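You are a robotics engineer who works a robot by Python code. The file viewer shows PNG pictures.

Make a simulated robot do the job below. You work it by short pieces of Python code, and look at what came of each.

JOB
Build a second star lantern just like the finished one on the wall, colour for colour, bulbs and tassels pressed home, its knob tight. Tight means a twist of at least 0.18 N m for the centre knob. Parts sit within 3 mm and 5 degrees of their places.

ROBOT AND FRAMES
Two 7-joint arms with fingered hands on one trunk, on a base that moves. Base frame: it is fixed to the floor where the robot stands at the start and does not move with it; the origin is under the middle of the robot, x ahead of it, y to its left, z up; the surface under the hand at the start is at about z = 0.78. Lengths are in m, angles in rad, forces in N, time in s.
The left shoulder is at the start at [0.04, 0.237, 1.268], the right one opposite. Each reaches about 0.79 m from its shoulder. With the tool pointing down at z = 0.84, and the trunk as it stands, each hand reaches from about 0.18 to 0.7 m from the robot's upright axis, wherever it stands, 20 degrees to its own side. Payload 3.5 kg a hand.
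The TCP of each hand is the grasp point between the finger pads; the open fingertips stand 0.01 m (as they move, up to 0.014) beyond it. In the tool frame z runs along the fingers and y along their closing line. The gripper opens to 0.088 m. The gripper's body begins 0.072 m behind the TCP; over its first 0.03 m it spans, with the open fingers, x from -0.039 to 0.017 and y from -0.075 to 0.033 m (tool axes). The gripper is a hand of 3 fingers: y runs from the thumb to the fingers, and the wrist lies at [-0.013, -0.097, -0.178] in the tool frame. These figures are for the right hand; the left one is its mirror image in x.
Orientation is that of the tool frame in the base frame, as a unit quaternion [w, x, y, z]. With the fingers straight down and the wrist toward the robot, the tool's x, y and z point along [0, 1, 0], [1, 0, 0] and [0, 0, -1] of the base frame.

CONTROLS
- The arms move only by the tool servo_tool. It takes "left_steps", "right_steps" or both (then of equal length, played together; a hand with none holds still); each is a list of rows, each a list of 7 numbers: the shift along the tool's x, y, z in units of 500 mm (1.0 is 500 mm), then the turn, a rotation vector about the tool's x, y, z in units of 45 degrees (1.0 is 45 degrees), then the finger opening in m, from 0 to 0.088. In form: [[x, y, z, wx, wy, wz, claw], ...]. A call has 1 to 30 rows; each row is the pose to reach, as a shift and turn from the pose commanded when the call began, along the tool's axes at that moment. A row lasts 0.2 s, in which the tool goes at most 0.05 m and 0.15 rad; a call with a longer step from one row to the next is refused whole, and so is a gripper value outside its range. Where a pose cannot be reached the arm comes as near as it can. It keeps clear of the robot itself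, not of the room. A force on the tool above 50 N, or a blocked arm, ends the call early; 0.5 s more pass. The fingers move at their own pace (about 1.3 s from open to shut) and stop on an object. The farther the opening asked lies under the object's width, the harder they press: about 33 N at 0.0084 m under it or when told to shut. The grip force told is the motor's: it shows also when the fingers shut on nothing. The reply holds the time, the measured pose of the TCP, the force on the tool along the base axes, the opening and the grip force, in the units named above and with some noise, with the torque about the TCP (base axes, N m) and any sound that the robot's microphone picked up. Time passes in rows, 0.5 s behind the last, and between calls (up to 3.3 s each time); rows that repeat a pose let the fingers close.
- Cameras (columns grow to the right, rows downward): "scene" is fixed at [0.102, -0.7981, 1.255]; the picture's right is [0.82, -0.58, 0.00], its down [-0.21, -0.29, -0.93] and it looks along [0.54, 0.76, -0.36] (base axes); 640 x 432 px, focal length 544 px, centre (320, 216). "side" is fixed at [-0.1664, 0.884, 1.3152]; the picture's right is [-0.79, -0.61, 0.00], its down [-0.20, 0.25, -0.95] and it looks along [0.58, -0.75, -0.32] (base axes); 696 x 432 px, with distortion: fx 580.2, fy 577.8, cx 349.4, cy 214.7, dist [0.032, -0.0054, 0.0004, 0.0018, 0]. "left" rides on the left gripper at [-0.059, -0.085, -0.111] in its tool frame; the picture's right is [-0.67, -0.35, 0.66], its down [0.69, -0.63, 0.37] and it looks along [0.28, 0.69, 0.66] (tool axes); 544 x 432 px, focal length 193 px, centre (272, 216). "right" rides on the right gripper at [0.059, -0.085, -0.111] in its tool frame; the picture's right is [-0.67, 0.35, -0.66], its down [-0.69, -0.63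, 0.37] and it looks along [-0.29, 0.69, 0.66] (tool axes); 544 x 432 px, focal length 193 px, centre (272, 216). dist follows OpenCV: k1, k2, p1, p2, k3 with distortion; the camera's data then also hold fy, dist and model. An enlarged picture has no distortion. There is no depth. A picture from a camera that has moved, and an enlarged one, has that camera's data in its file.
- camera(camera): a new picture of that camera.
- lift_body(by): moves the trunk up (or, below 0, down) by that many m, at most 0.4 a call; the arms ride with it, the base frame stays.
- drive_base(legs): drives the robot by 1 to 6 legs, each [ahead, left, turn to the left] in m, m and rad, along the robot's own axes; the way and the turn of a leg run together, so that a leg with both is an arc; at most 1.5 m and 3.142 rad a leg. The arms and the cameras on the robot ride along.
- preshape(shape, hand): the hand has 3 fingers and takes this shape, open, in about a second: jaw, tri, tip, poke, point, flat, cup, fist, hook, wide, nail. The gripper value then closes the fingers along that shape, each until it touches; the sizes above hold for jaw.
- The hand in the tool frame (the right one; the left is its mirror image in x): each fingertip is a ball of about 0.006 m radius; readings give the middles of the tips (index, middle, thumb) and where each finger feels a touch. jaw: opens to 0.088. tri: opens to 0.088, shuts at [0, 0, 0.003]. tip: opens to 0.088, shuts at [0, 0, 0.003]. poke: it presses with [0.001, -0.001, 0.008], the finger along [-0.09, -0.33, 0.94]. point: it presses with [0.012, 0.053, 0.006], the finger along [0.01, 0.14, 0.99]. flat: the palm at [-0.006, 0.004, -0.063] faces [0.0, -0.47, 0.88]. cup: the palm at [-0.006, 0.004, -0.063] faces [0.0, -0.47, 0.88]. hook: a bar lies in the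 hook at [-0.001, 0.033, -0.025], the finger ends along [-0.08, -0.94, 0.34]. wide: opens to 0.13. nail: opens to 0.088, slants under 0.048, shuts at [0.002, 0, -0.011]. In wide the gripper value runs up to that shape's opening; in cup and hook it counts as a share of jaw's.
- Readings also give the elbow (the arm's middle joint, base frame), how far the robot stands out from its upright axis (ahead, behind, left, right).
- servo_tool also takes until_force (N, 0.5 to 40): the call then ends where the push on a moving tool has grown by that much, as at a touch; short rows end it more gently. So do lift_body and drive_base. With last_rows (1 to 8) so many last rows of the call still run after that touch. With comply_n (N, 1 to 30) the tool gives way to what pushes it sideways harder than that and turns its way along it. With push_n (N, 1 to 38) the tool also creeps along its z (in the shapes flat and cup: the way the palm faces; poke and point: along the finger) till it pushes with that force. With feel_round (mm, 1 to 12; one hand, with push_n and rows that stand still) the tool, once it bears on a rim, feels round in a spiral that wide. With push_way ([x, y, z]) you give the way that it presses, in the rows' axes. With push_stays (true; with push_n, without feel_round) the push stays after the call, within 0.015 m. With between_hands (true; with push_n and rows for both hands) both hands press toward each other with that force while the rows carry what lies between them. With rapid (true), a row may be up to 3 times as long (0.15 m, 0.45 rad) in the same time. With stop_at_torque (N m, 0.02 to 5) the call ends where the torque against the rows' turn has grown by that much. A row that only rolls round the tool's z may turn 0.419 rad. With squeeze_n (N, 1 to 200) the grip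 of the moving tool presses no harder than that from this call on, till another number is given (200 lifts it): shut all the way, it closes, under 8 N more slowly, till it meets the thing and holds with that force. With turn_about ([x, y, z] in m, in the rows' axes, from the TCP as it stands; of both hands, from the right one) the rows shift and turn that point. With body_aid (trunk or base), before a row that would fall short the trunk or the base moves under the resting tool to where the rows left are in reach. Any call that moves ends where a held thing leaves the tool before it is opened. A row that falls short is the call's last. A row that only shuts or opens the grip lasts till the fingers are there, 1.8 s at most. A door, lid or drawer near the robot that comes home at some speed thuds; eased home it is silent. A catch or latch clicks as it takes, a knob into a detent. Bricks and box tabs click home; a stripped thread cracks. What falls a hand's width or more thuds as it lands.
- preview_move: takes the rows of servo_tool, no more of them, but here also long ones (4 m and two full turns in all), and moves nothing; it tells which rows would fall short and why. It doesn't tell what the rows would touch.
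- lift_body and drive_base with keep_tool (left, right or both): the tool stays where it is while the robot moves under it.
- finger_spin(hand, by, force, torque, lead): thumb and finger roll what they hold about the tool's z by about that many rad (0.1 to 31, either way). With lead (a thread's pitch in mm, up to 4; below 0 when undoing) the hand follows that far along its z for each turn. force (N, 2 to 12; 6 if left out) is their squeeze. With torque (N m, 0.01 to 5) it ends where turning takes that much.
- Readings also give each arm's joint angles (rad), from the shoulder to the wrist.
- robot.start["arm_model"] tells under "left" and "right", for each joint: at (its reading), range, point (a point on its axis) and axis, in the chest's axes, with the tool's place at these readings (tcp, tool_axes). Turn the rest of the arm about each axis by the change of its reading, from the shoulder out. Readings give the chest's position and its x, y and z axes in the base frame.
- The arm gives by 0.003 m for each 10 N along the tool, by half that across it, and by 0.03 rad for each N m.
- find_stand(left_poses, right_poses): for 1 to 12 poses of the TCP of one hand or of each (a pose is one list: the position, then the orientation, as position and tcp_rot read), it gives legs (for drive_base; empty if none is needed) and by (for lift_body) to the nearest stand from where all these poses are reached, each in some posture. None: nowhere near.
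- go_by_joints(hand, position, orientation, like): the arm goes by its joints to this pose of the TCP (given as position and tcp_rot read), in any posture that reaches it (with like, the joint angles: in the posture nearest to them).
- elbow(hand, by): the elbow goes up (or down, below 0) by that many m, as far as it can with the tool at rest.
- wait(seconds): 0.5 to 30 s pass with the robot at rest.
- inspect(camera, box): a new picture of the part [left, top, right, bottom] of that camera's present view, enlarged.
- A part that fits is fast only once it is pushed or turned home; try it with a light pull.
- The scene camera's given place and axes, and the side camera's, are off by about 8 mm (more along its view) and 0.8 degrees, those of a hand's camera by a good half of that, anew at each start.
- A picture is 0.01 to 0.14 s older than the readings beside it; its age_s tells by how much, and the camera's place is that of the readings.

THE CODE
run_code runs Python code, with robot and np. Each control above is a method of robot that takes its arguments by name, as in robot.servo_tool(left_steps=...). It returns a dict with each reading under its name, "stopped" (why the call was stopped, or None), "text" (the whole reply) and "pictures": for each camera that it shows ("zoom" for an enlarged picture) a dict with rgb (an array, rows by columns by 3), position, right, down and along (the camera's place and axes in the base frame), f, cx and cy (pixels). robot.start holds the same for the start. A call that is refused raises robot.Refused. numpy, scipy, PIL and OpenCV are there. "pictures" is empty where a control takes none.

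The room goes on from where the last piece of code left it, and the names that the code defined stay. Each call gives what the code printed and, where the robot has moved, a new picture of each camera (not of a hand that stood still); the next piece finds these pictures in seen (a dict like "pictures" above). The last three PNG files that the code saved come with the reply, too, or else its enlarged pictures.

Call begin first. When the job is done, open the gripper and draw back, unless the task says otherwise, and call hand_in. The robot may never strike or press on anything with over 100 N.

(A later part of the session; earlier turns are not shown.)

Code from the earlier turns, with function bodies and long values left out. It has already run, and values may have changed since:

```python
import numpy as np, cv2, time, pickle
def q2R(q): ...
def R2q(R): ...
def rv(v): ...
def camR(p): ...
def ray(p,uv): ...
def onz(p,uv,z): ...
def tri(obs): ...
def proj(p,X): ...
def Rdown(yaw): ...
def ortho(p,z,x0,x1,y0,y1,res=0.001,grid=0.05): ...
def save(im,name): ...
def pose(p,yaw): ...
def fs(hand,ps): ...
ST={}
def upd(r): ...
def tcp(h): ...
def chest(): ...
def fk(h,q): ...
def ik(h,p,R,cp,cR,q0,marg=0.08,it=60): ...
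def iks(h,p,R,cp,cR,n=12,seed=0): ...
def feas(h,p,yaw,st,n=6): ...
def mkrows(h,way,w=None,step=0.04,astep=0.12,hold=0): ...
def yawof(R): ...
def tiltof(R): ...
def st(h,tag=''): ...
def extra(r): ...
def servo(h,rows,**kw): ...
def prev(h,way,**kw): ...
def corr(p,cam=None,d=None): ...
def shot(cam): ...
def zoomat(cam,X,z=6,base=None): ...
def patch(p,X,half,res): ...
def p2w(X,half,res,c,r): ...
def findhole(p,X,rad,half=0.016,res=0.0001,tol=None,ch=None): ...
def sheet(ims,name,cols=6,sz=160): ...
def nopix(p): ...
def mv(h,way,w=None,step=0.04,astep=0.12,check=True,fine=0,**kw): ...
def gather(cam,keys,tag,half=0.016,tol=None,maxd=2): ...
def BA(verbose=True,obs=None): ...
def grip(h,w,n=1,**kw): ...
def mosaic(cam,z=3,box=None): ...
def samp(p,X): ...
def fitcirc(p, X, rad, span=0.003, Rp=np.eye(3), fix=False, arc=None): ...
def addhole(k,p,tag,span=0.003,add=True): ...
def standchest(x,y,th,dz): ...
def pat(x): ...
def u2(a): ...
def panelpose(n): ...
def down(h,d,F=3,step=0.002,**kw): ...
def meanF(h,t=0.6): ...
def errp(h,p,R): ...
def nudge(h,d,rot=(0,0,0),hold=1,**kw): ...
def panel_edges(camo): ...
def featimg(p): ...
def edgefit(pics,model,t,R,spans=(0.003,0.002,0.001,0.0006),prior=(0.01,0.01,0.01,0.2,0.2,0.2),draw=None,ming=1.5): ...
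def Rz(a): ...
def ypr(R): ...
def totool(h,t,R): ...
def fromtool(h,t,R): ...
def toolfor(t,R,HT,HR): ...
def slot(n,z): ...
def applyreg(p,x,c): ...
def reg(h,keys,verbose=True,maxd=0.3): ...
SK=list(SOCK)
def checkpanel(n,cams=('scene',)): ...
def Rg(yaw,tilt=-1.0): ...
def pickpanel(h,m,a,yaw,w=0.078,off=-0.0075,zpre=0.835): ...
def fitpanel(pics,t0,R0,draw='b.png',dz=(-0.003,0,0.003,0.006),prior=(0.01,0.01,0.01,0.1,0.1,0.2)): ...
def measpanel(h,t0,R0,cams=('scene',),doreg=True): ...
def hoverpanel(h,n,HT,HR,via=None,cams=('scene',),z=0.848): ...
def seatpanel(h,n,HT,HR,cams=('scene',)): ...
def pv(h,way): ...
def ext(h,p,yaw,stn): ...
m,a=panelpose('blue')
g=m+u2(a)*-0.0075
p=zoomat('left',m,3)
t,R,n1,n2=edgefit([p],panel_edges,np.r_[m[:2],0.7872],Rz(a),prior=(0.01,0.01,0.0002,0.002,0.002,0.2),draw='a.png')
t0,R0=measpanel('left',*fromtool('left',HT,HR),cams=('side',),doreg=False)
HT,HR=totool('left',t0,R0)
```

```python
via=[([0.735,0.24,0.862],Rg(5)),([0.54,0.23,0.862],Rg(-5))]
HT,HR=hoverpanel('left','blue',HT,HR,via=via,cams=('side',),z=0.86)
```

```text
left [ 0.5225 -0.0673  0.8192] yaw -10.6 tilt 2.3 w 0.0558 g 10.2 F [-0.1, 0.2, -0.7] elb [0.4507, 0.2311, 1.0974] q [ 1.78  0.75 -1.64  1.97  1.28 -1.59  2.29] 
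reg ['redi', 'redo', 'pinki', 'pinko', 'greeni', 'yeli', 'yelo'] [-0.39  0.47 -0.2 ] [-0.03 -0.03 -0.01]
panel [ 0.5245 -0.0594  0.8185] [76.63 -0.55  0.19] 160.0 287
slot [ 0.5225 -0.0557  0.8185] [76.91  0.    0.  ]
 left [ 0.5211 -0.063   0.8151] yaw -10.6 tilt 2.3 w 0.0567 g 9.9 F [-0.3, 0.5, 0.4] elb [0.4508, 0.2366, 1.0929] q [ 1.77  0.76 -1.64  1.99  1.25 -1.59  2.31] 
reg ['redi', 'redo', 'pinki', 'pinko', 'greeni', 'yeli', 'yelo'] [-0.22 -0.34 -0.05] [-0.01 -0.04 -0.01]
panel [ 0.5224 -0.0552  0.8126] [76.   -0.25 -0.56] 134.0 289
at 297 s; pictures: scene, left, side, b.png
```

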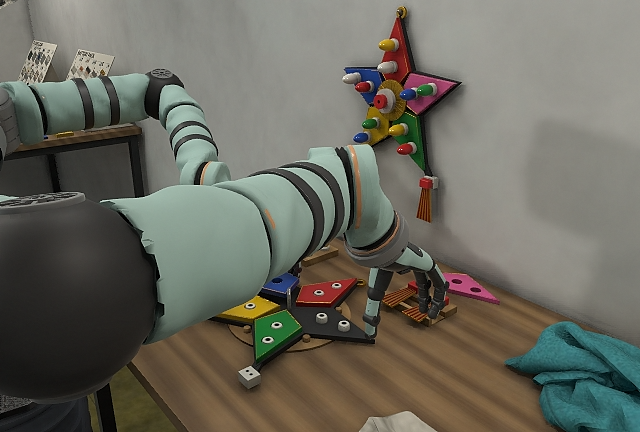

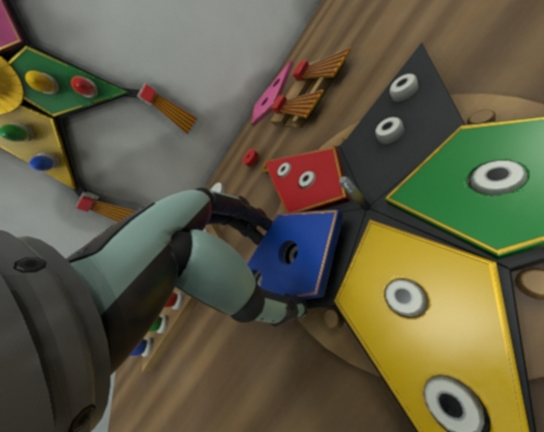

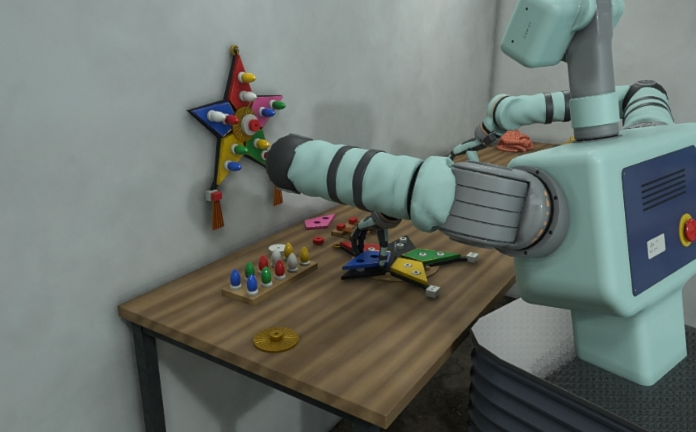

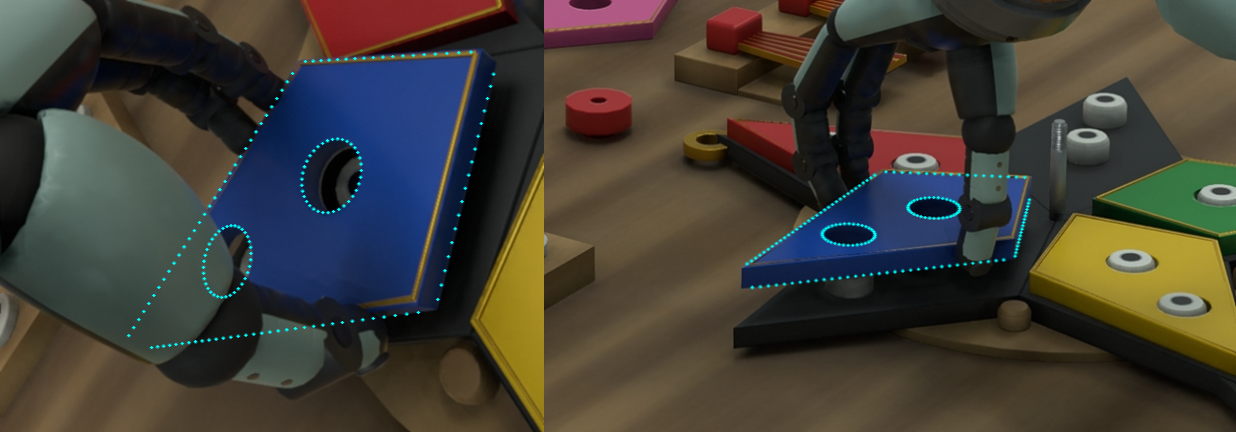

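```python
if seatpanel('left','blue',HT,HR,cams=('side',)):
    mv('left',([0.52,0.12,0.93],-20));st('left')
    save(np.hstack(checkpanel('blue',('side',))),'a.png')
```

```text
> stopped in row 17 (left hand): the force on the tool changed by as much as was asked; the commanded pose now lies on the row's line, as far along as the tool got
[1.06 0.65 2.  ]
 left [ 0.5227 -0.0642  0.8019] yaw -9.7 tilt 1.9 w 0.0556 g 9.9 F [-0.2, 1.0, 1.4] elb [0.4535, 0.2334, 1.087] q [ 1.76  0.74 -1.67  1.96  1.24 -1.57  2.33] 
reg ['redi', 'redo', 'pinki', 'pinko', 'greeni', 'yeli', 'bluei'] [ 0.56 -0.26  0.65] [ 0.02 -0.02  0.01]
panel [ 0.5223 -0.055   0.7996] [77.75 -0.45 -0.05] 147.0 283
 left [0.5191 0.1221 0.9298] yaw -20.0 tilt 0.3 w 0.0729 g 0.1 F [0.5, -0.2, 0.4] elb [0.3344, 0.4339, 1.159] q [ 1.8   1.58 -1.47  2.33  1.51 -1.25  1.53] 
side bluei socket off [0.09 0.01 0.  ]
side blueo socket off [0.14 0.07 0.  ]
at 307 s; pictures: scene, left, side, b.png, a.png
```

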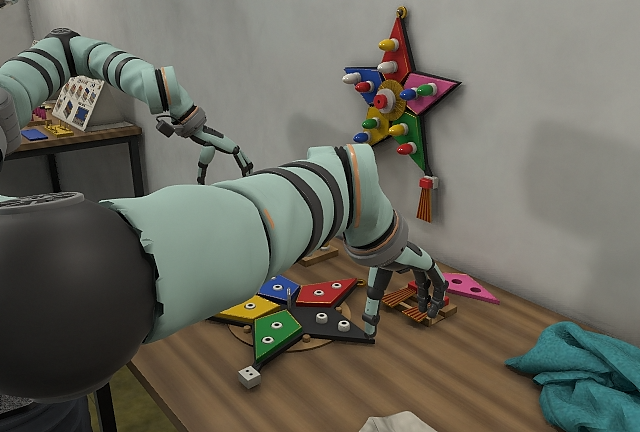

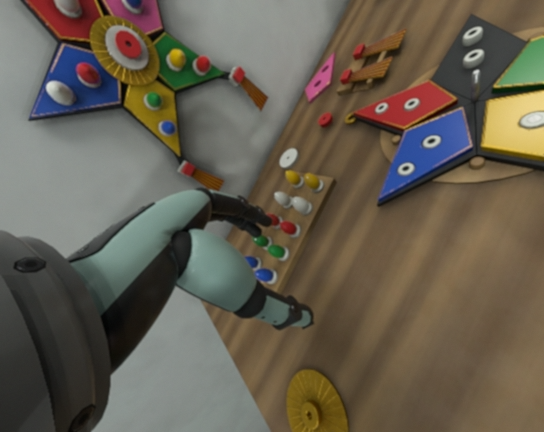

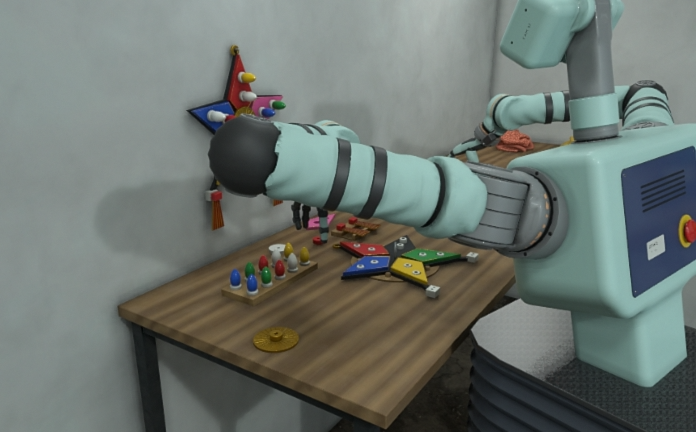

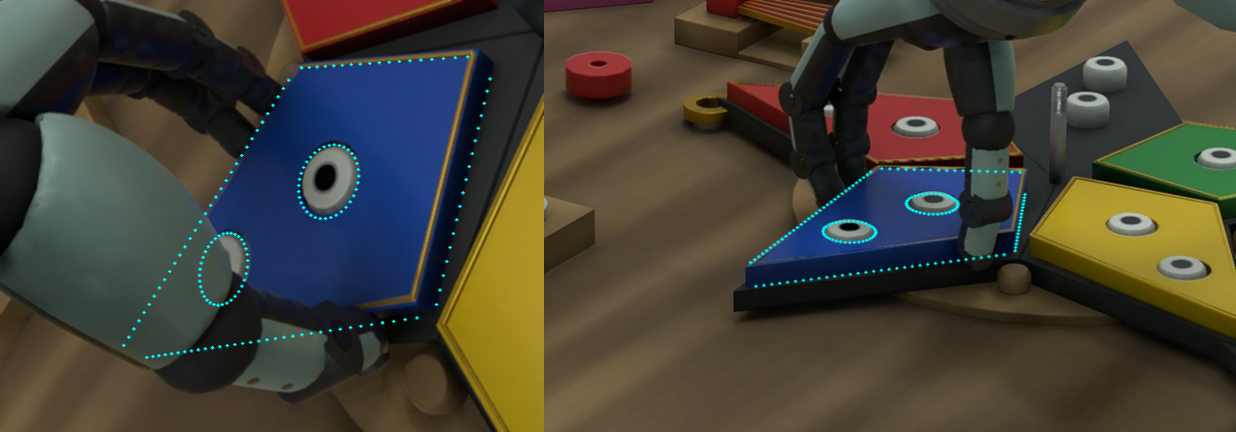

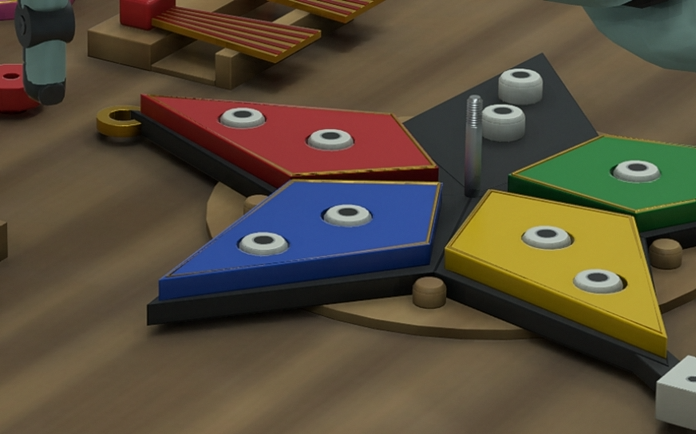

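```python
r=upd(robot.drive_base(legs=[[0,0,0.65]]));extra(r)
st('left');st('right');print(ST['robot x, y, heading'],ST['chest position'],ST['trunk travel left (down, up)'])
mv('right',([0.70,-0.25,0.89],5),w=0.072);upd(robot.wait(seconds=0.5));st('right')
m=np.array([0.809,-0.2275,0.7872]);a=-84.5
pics=[zoomat('right',m,3),zoomat('scene',m,6)]
t,R,n1,n2=edgefit(pics,panel_edges,m,Rz(a),spans=(0.005,0.003,0.002,0.001,0.0006),prior=(0.01,0.01,0.0005,0.002,0.002,0.2),draw='a.png');print(t,ypr(R),n1,n2)
```

```text
left [0.3403 0.4106 0.9305] yaw 17.2 tilt 0.2 w 0.0729 g 0.0 F [0.1, 0.4, -0.4] elb [0.0051, 0.5482, 1.1598] q [ 1.8   1.58 -1.47  2.34  1.51 -1.25  1.53] 
 right [ 0.6341 -0.0271  0.9185] yaw 35.7 tilt 0.4 w 0.0714 g 0.0 F [0.3, 0.2, -0.1] elb [0.4304, -0.3513, 1.1283] q [ 1.52  1.58 -1.24  1.98  1.6  -1.08  1.03] 
[0.0024, -0.004, 0.448] [0.0415, 0.0205, 1.0677] [-0.151, 0.303]
 right [ 0.7013 -0.2521  0.8912] yaw 4.9 tilt 0.2 w 0.0714 g 0.1 F [0.1, 0.9, -0.9] elb [0.3616, -0.4088, 1.1515] q [ 1.27  1.88 -1.29  1.75  1.59 -0.86  1.01] 
[ 0.8104 -0.2368  0.7866] [-84.33  -0.16  -0.53] 210.0 348
at 312 s; pictures: scene, right, left, side, a.png
```

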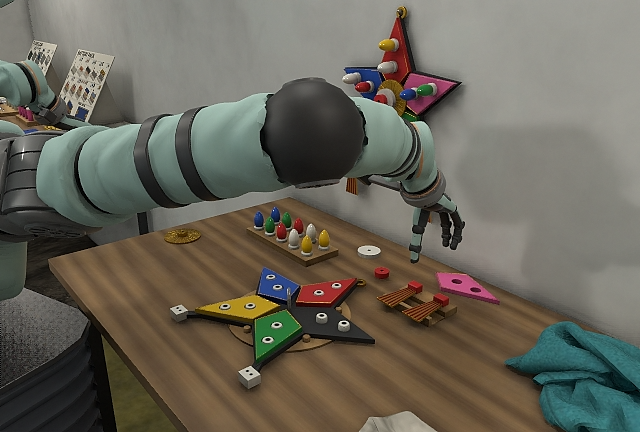

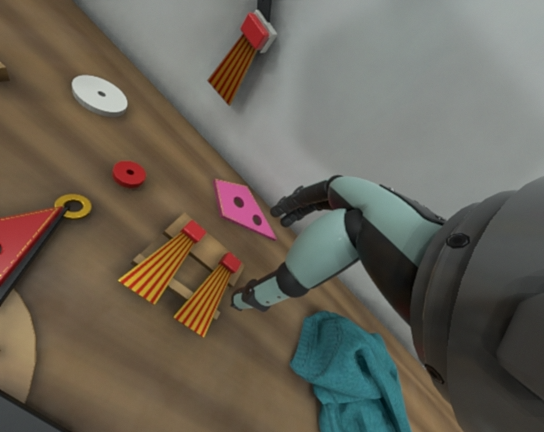

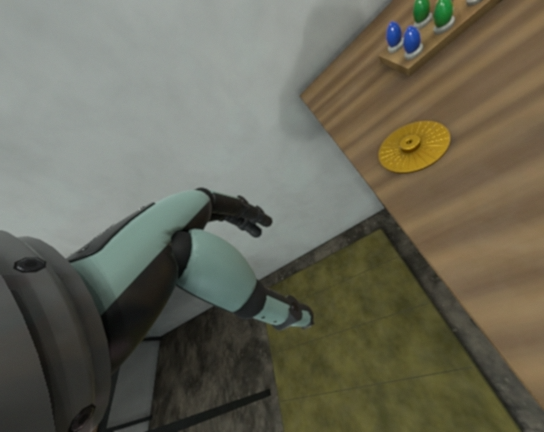

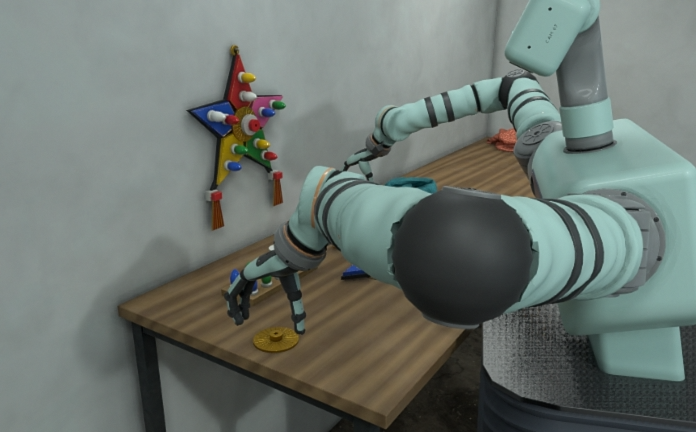

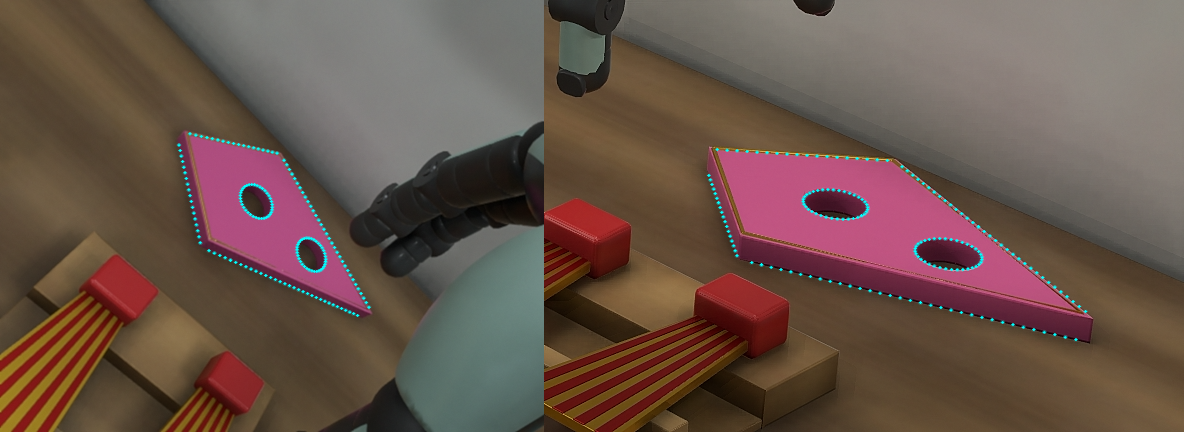

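```python
m=t.copy();a=ypr(R)[0];g=m+u2(a)*0.018;Rt=Rg(a+90)
mv('right',([g[0]-0.01,g[1],0.85],Rt),w=0.056,step=0.025)
mv('right',([g[0],g[1],0.802],Rt),step=0.008,until_force=3);upd(robot.wait(seconds=0.5));st('right')
save(zoomat('scene',g+[0,0,0.03],5)['rgb'],'a.png');save(zoomat('right',g,3)['rgb'],'b.png')
```

```text
right [ 0.8118 -0.2535  0.8016] yaw 5.5 tilt 1.4 w 0.0556 g 0.1 F [0.4, -0.6, 0.3] elb [0.4434, -0.3405, 1.0699] q [ 1.24  1.44 -1.33  1.08  1.7  -0.69  0.6 ]
at 316 s; pictures: scene, right, side, a.png, b.png
```

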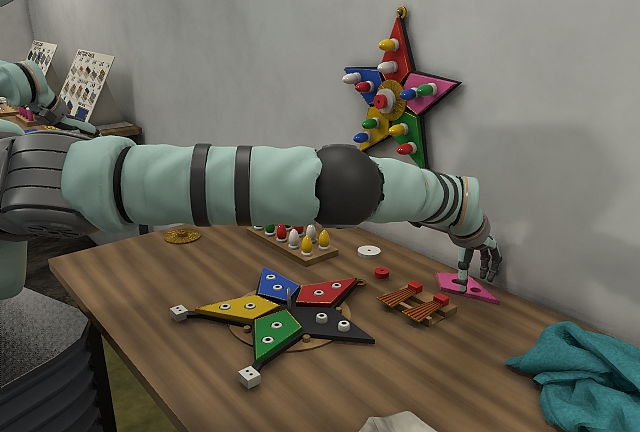

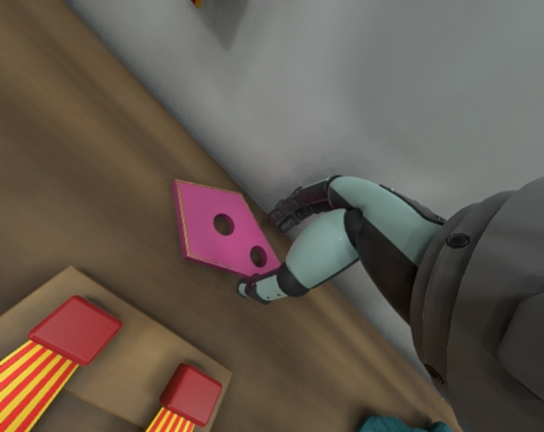

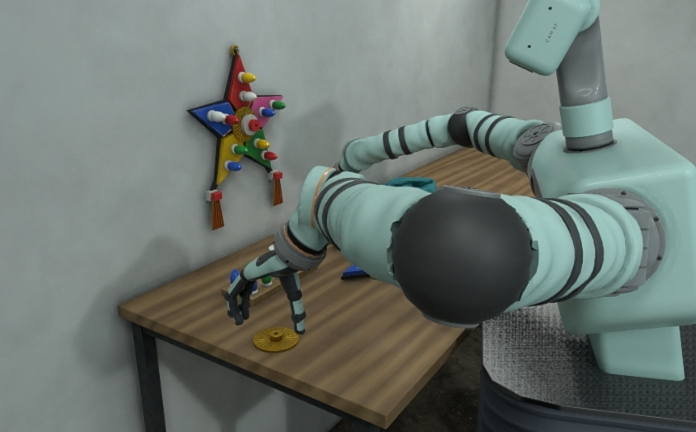

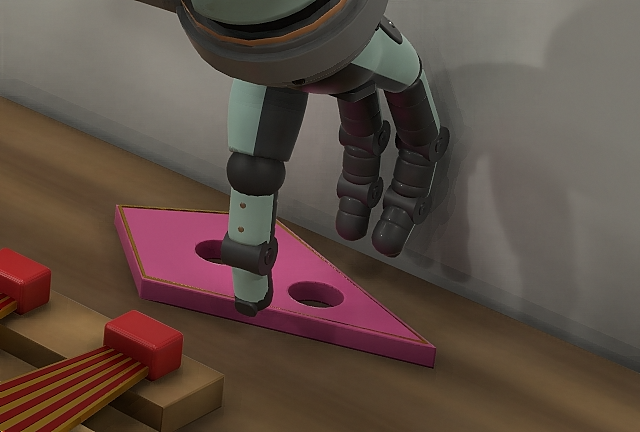

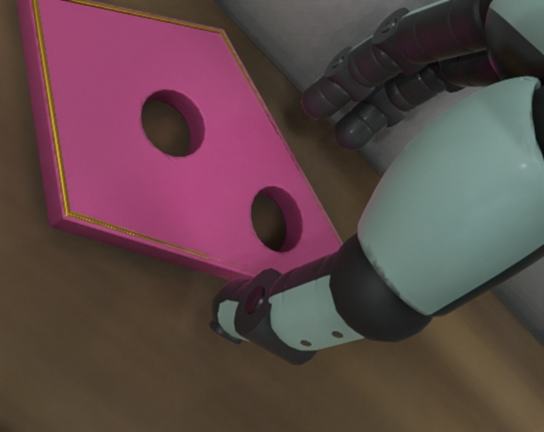

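```python
h='right'
down(h,0.016,F=2.5,step=0.001);st(h,'touch')
servo(h,[[0,0,0,0,0,0,0.025]]*4,squeeze_n=7);st(h,'shut');print(ST.get(h+'_touch'))
p,R=tcp(h);mv(h,[(p+[0,0,0.002],R),(p+[0,0,0.002]-u2(5)*0.013,R)],step=0.002);st(h,'slid')
grip(h,0.056,2);p,R=tcp(h);mv(h,(p+[0,0,0.02],R),step=0.008);upd(robot.wait(seconds=0.5))
m2=m-u2(5)*0.013
pics=[zoomat('right',m2,3),zoomat('scene',m2,6)]
t,R,n1,n2=edgefit(pics,panel_edges,m2,Rz(a),spans=(0.005,0.003,0.002,0.001,0.0006),prior=(0.01,0.01,0.0005,0.002,0.002,0.2),draw='a.png');print(t,ypr(R),n1,n2)
```

```text
> stopped in row 15 (right hand): the force on the tool changed by as much as was asked; the commanded pose now lies on the row's line, as far along as the tool got
touch right [ 0.8122 -0.2529  0.791 ] yaw 5.5 tilt 1.3 w 0.056 g 0.1 F [-0.4, -0.7, 0.4] elb [0.4451, -0.3388, 1.0627] q [ 1.22  1.42 -1.33  1.06  1.69 -0.67  0.6 ] STOP stopped in row 15 (right hand): the force on the tool changed by as much as was asked; the commanded pose now lies on the row's line, as far along as the tool got
shut right [ 0.8121 -0.2529  0.7913] yaw 5.5 tilt 1.4 w 0.0384 g 7.0 F [0.0, 0.1, 1.4] elb [0.4451, -0.3388, 1.0627] q [ 1.22  1.42 -1.33  1.06  1.69 -0.67  0.6 ] 
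[[0.0083, 0.0244, 0.0025], [-0.0058, 0.0186, 0.0033], [0.0023, -0.022, 0.0035]]
slid right [ 0.8002 -0.2549  0.7913] yaw 5.6 tilt 1.5 w 0.038 g 5.1 F [-0.2, -0.7, -1.0] elb [0.4381, -0.3498, 1.0713] q [ 1.21  1.47 -1.34  1.16  1.63 -0.65  0.68] 
[ 0.7987 -0.2355  0.7863] [-81.86  -0.09  -0.29] 200.0 326
at 326 s; pictures: scene, right, side, a.png
```

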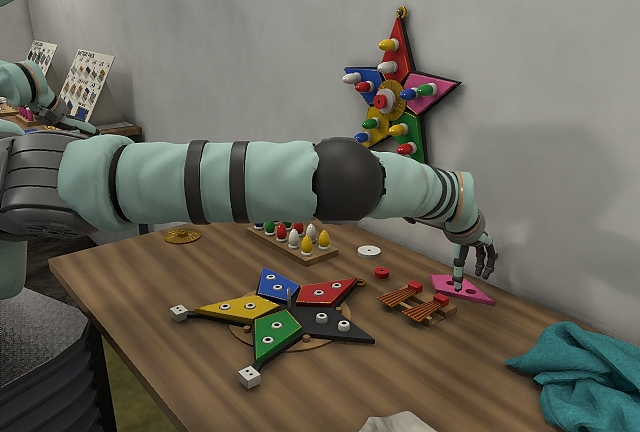

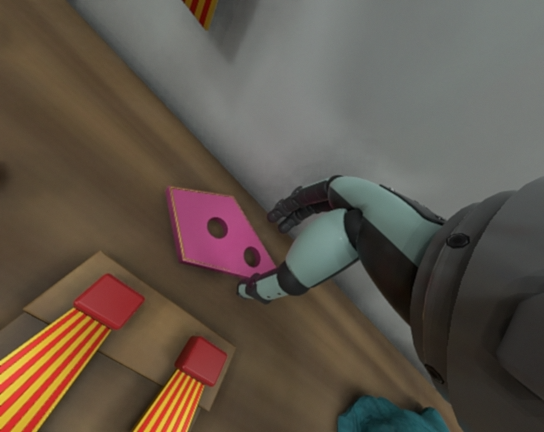

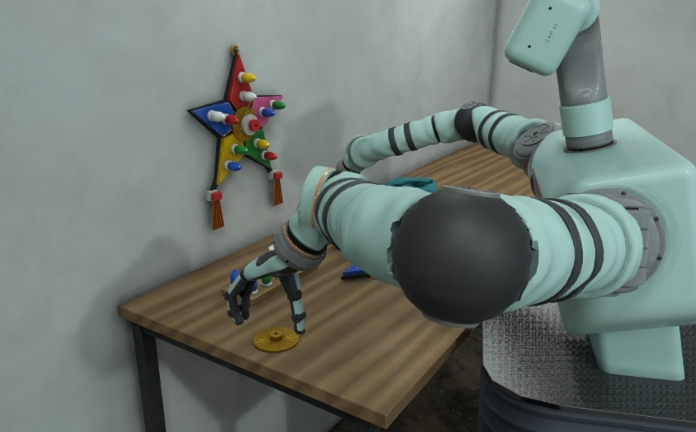

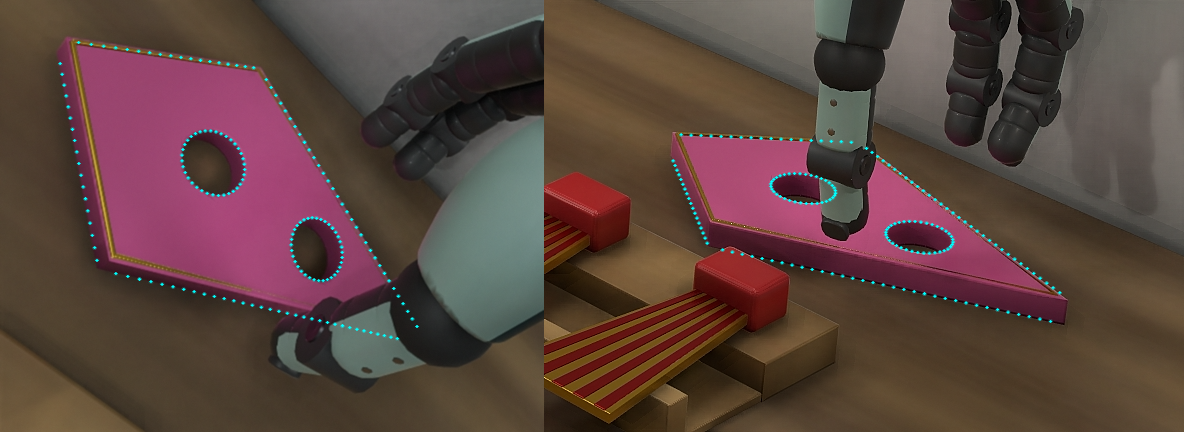

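```python
m=t.copy();a=ypr(R)[0]
HT,HR=pickpanel('right',m,a,a+90,w=0.076,zpre=0.812)
t0,R0=measpanel('right',*fromtool('right',HT,HR),cams=('scene',),doreg=False)
HT,HR=totool('right',t0,R0);print(HT)
```

```text
seen [ 0.7969 -0.2351  0.7874] [-82.16  -0.26  -0.05] 98.0 145 exp [ 0.7987 -0.2355  0.7863] -81.86
   > stopped in row 12 (right hand): the force on the tool changed by as much as was asked; the commanded pose now lies on the row's line, as far along as the tool got
touch right [ 0.7961 -0.2268  0.7889] yaw 8.0 tilt 0.8 w 0.0742 g 0.1 F [-1.0, 0.4, -0.4] elb [0.4399, -0.3462, 1.0671] q [ 1.22  1.45 -1.32  1.19  1.6  -0.68  0.71] STOP stopped in row 12 (right hand): the force on the tool changed by as much as was asked; the commanded pose now lies on the row's line, as far along as the tool got
[None, [-0.0097, 0.0427, 0.0098], [0.0012, -0.0462, 0.0099]] [-0.33, -0.36, 3.86]
shut right [ 0.7957 -0.2269  0.7901] yaw 8.0 tilt 0.6 w 0.0626 g 9.9 F [-2.0, 0.4, 5.2] elb [0.4427, -0.3444, 1.067] q [ 1.22  1.44 -1.32  1.19  1.61 -0.69  0.7 ] 
[[0.0078, 0.0336, 0.004], [-0.0078, 0.0302, 0.0067], [0.0021, -0.0379, 0.0056]]
lift right [ 0.7951 -0.2279  0.7989] yaw 8.0 tilt 0.8 w 0.0604 g 10.5 F [0.8, 0.2, -0.7] elb [0.4382, -0.3466, 1.0717] q [ 1.23  1.46 -1.31  1.21  1.61 -0.7   0.71] 
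[[0.0086, 0.0332, 0.0024], [-0.0063, 0.0278, 0.0025], [0.0008, -0.033, 0.0034]]
panel [ 0.7965 -0.2353  0.797 ] [-79.36   0.66  -0.71] 157.0 281
[-0.0076  0.0003  0.0019]
at 337 s; pictures: scene, right, side, a.png, b.png
```

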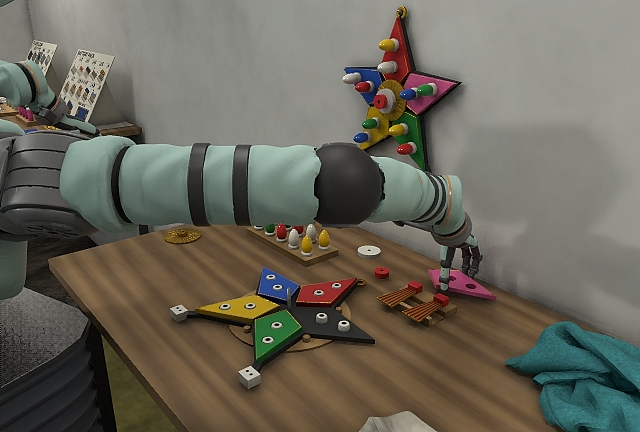

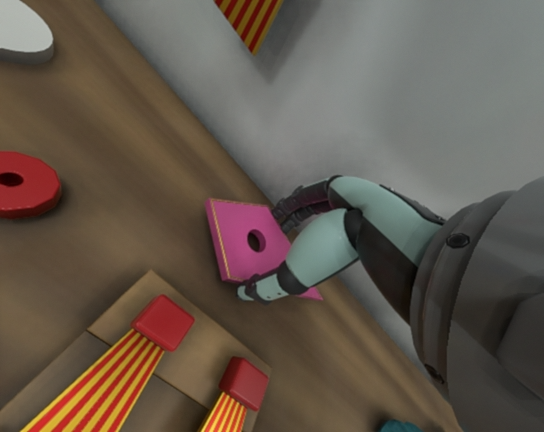

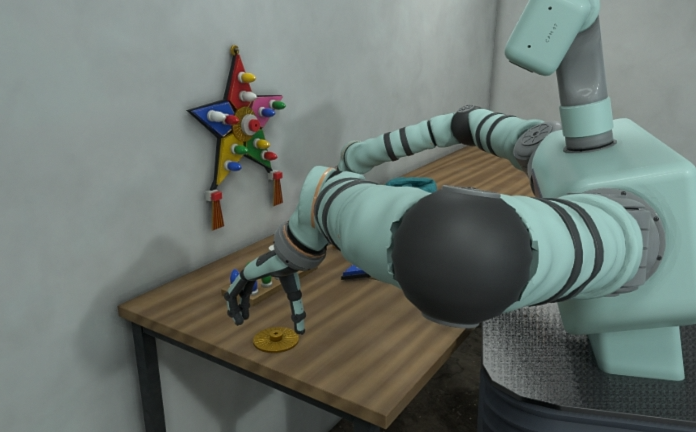

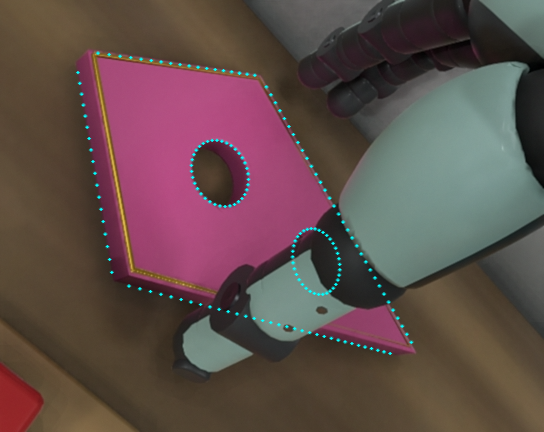

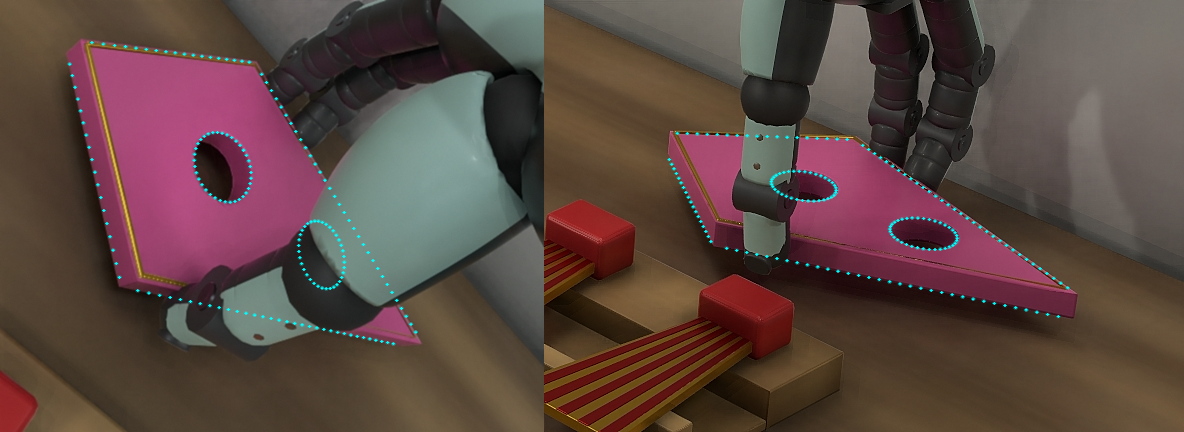

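```python
HT,HR=hoverpanel('right','pink',HT,HR,via=[([0.70,-0.24,0.85],Rg(12))])
```

```text
right [ 0.5332 -0.2045  0.8209] yaw 20.2 tilt 1.7 w 0.0569 g 10.4 F [0.0, 0.3, -0.2] elb [0.3037, -0.4278, 1.1793] q [ 1.14  2.11 -1.51  2.4   0.71 -0.62  1.6 ] 
reg ['redi', 'redo', 'greeni', 'greeno', 'yeli', 'bluei', 'blueo'] [-0.27 -0.13  0.85] [ 0.06 -0.06  0.03]
panel [ 0.5347 -0.2114  0.8194] [-67.3    0.11   0.26] 161.0 275
slot [ 0.5359 -0.2113  0.8185] [-67.09   0.     0.  ]
 right [ 0.5329 -0.205   0.8142] yaw 20.8 tilt 1.4 w 0.0569 g 9.6 F [-0.3, 0.8, 0.2] elb [0.3096, -0.4271, 1.1774] q [ 1.13  2.09 -1.52  2.39  0.7  -0.62  1.59] 
reg ['redi', 'redo', 'greeni', 'greeno', 'yeli', 'bluei', 'blueo'] [-0.62 -0.06 -0.55] [-0.01 -0.02  0.06]
panel [ 0.5359 -0.2118  0.8129] [-66.82  -0.15  -0.03] 152.0 274
at 344 s; pictures: scene, right, side, b.png
```

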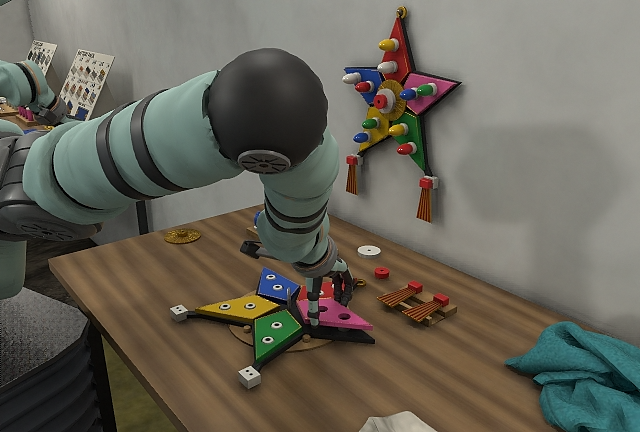

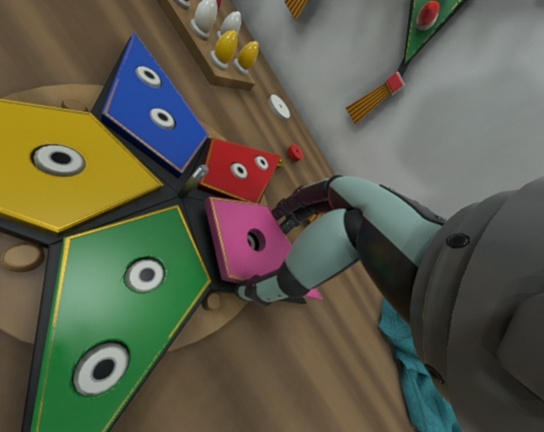

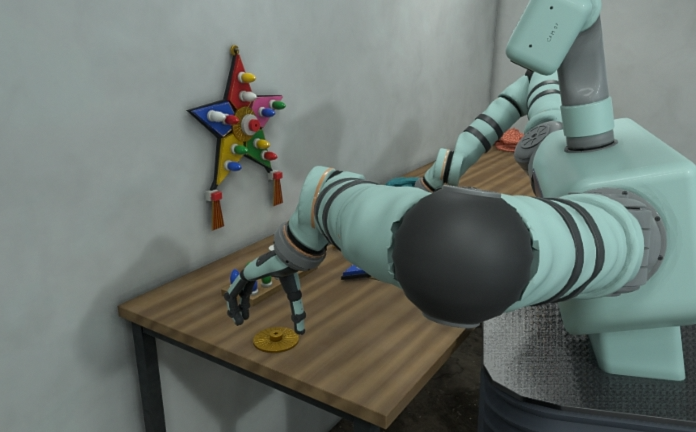

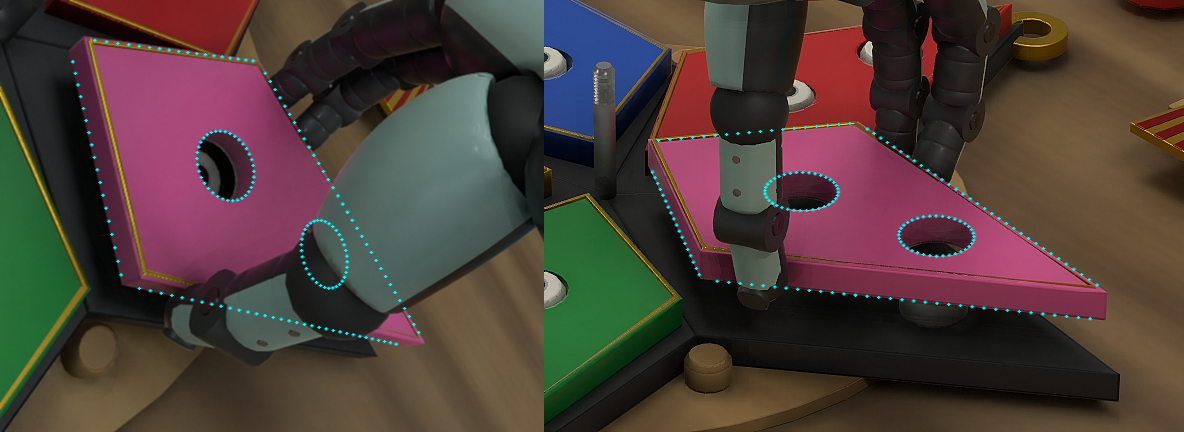

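```python
if seatpanel('right','pink',HT,HR):
    mv('right',([0.66,-0.16,0.90],20));st('right')
    save(zoomat('scene',[0.504,-0.136,0.81],3)['rgb'],'a.png')
    pr1=zoomat('scene',[0.48,0.265,0.79],6);pr2=zoomat('side',[0.48,0.265,0.79],6)
    save(np.hstack([pr1['rgb'],pr2['rgb'][:432]]),'c.png')
```

```text
> stopped in row 17 (right hand): the force on the tool changed by as much as was asked; the commanded pose now lies on the row's line, as far along as the tool got
[0.23 0.33 0.24]
 right [ 0.5329 -0.2033  0.8021] yaw 20.4 tilt 1.3 w 0.0569 g 10.7 F [0.0, 0.7, -0.1] elb [0.3211, -0.4243, 1.1721] q [ 1.12  2.05 -1.54  2.38  0.62 -0.64  1.67] 
reg ['redi', 'redo', 'pinki', 'greeni', 'greeno', 'yeli', 'bluei', 'blueo'] [0.44 0.7  0.57] [ 0.05 -0.04 -0.  ]
panel [ 0.5352 -0.2112  0.7999] [-67.48  -0.68  -1.01] 145.0 274
 right [ 0.6617 -0.1603  0.8989] yaw 19.8 tilt 0.4 w 0.0706 g 0.1 F [-0.2, -0.2, 0.5] elb [0.3728, -0.4013, 1.1419] q [ 1.19  1.83 -1.09  1.95  1.57 -0.94  1.01]
at 352 s; pictures: scene, right, side, b.png, a.png, c.png
```

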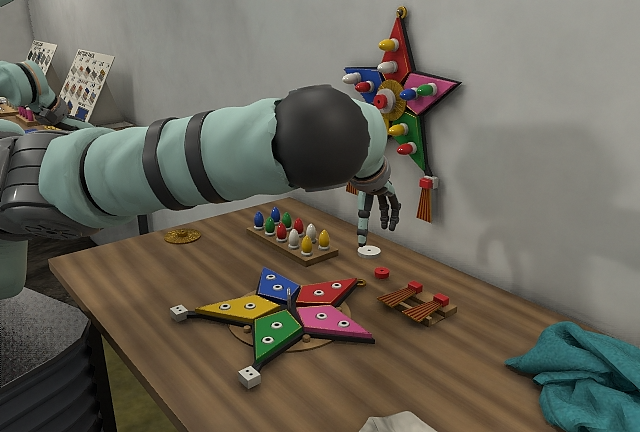

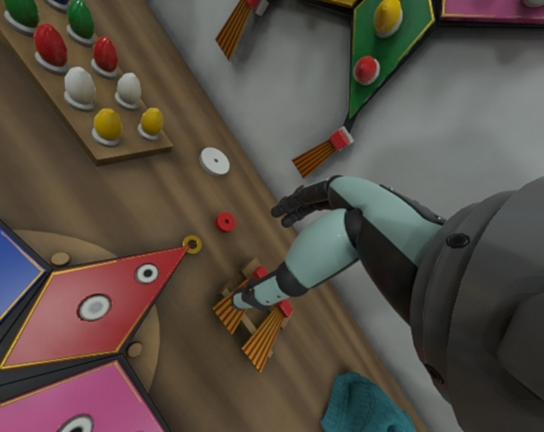

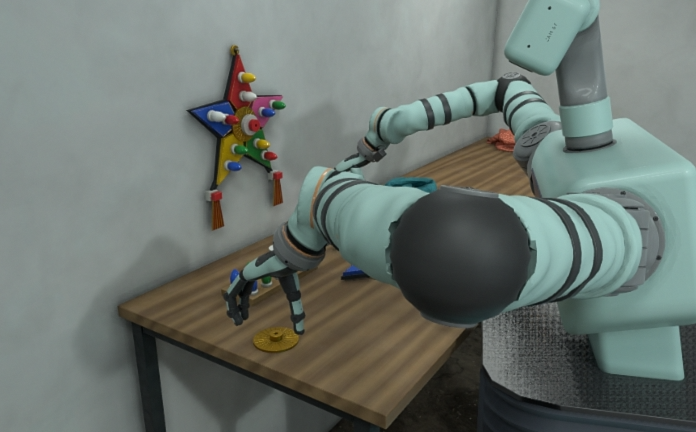

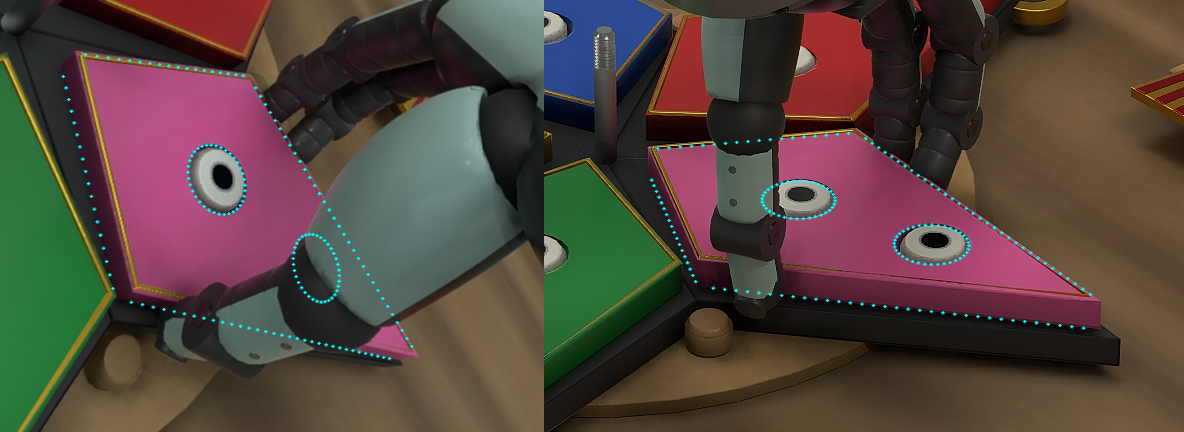

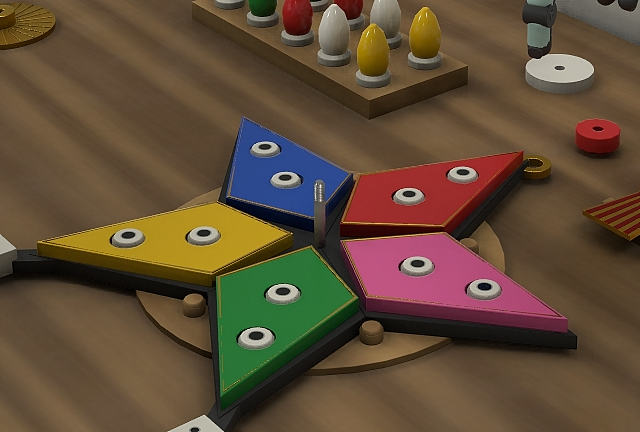

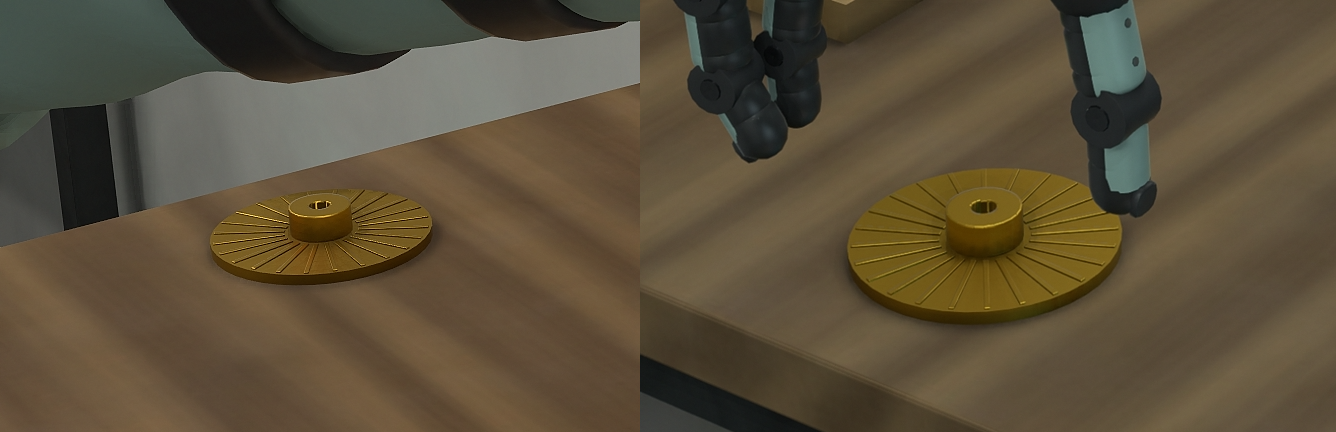

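```python
mv('left',([0.22,0.60,0.90],50));st('left')
mv('left',([0.16,0.62,0.72],60));st('left')
r=upd(robot.elbow(hand='left',by=-0.15));extra(r);st('left')
print(tri([(pr1,(320,204.5)),(pr2,(343,207))]))
p1=zoomat('scene',[0.504,-0.136,0.82],6);p2=zoomat('side',[0.504,-0.136,0.82],6)
def crop(p,X,n=60,s=5):
    u,v=proj(p,X)[0];M=np.array([[s,0,s*(n-u+0.5)-0.5],[0,s,s*(n-v+0.5)-0.5]])
    q={k:p[k] for k in('position','right','down','along')};q.update(f=p['f']*s,cx=s*(p['cx']-u+n),cy=s*(p['cy']-v+n),rgb=cv2.warpAffine(p['rgb'],M,(2*n*s,2*n*s),flags=cv2.INTER_CUBIC));return q
c1=crop(p1,[0.504,-0.136,0.822]);c2=crop(p2,[0.504,-0.136,0.822]);save(np.hstack([c1['rgb'],c2['rgb']]),'a.png')
```

```text
left [0.2189 0.6003 0.8999] yaw 50.1 tilt 0.0 w 0.0729 g 0.1 F [-0.3, 0.1, 0.5] elb [-0.1275, 0.5171, 1.168] q [ 1.56  2.03 -1.52  2.21  1.39 -1.08  1.52] 
 left [0.1606 0.6208 0.721 ] yaw 59.9 tilt 0.4 w 0.0729 g 0.0 F [-0.2, -0.4, 0.2] elb [-0.0783, 0.5472, 1.1265] q [ 1.28  1.79 -1.88  2.07  0.57 -0.86  2.24] 
 left [0.1618 0.6194 0.7207] yaw 59.9 tilt 0.6 w 0.0729 g 0.1 F [0.6, 0.2, -1.1] elb [-0.1733, 0.5081, 0.983] q [-0.15  1.3  -0.02  2.03  0.88 -1.23  1.6 ] 
(array([0.4807, 0.2662, 0.7937]), [0.00011359351604652807, 0.00011359351604650422])
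at 358 s; pictures: scene, left, side, a.png
```

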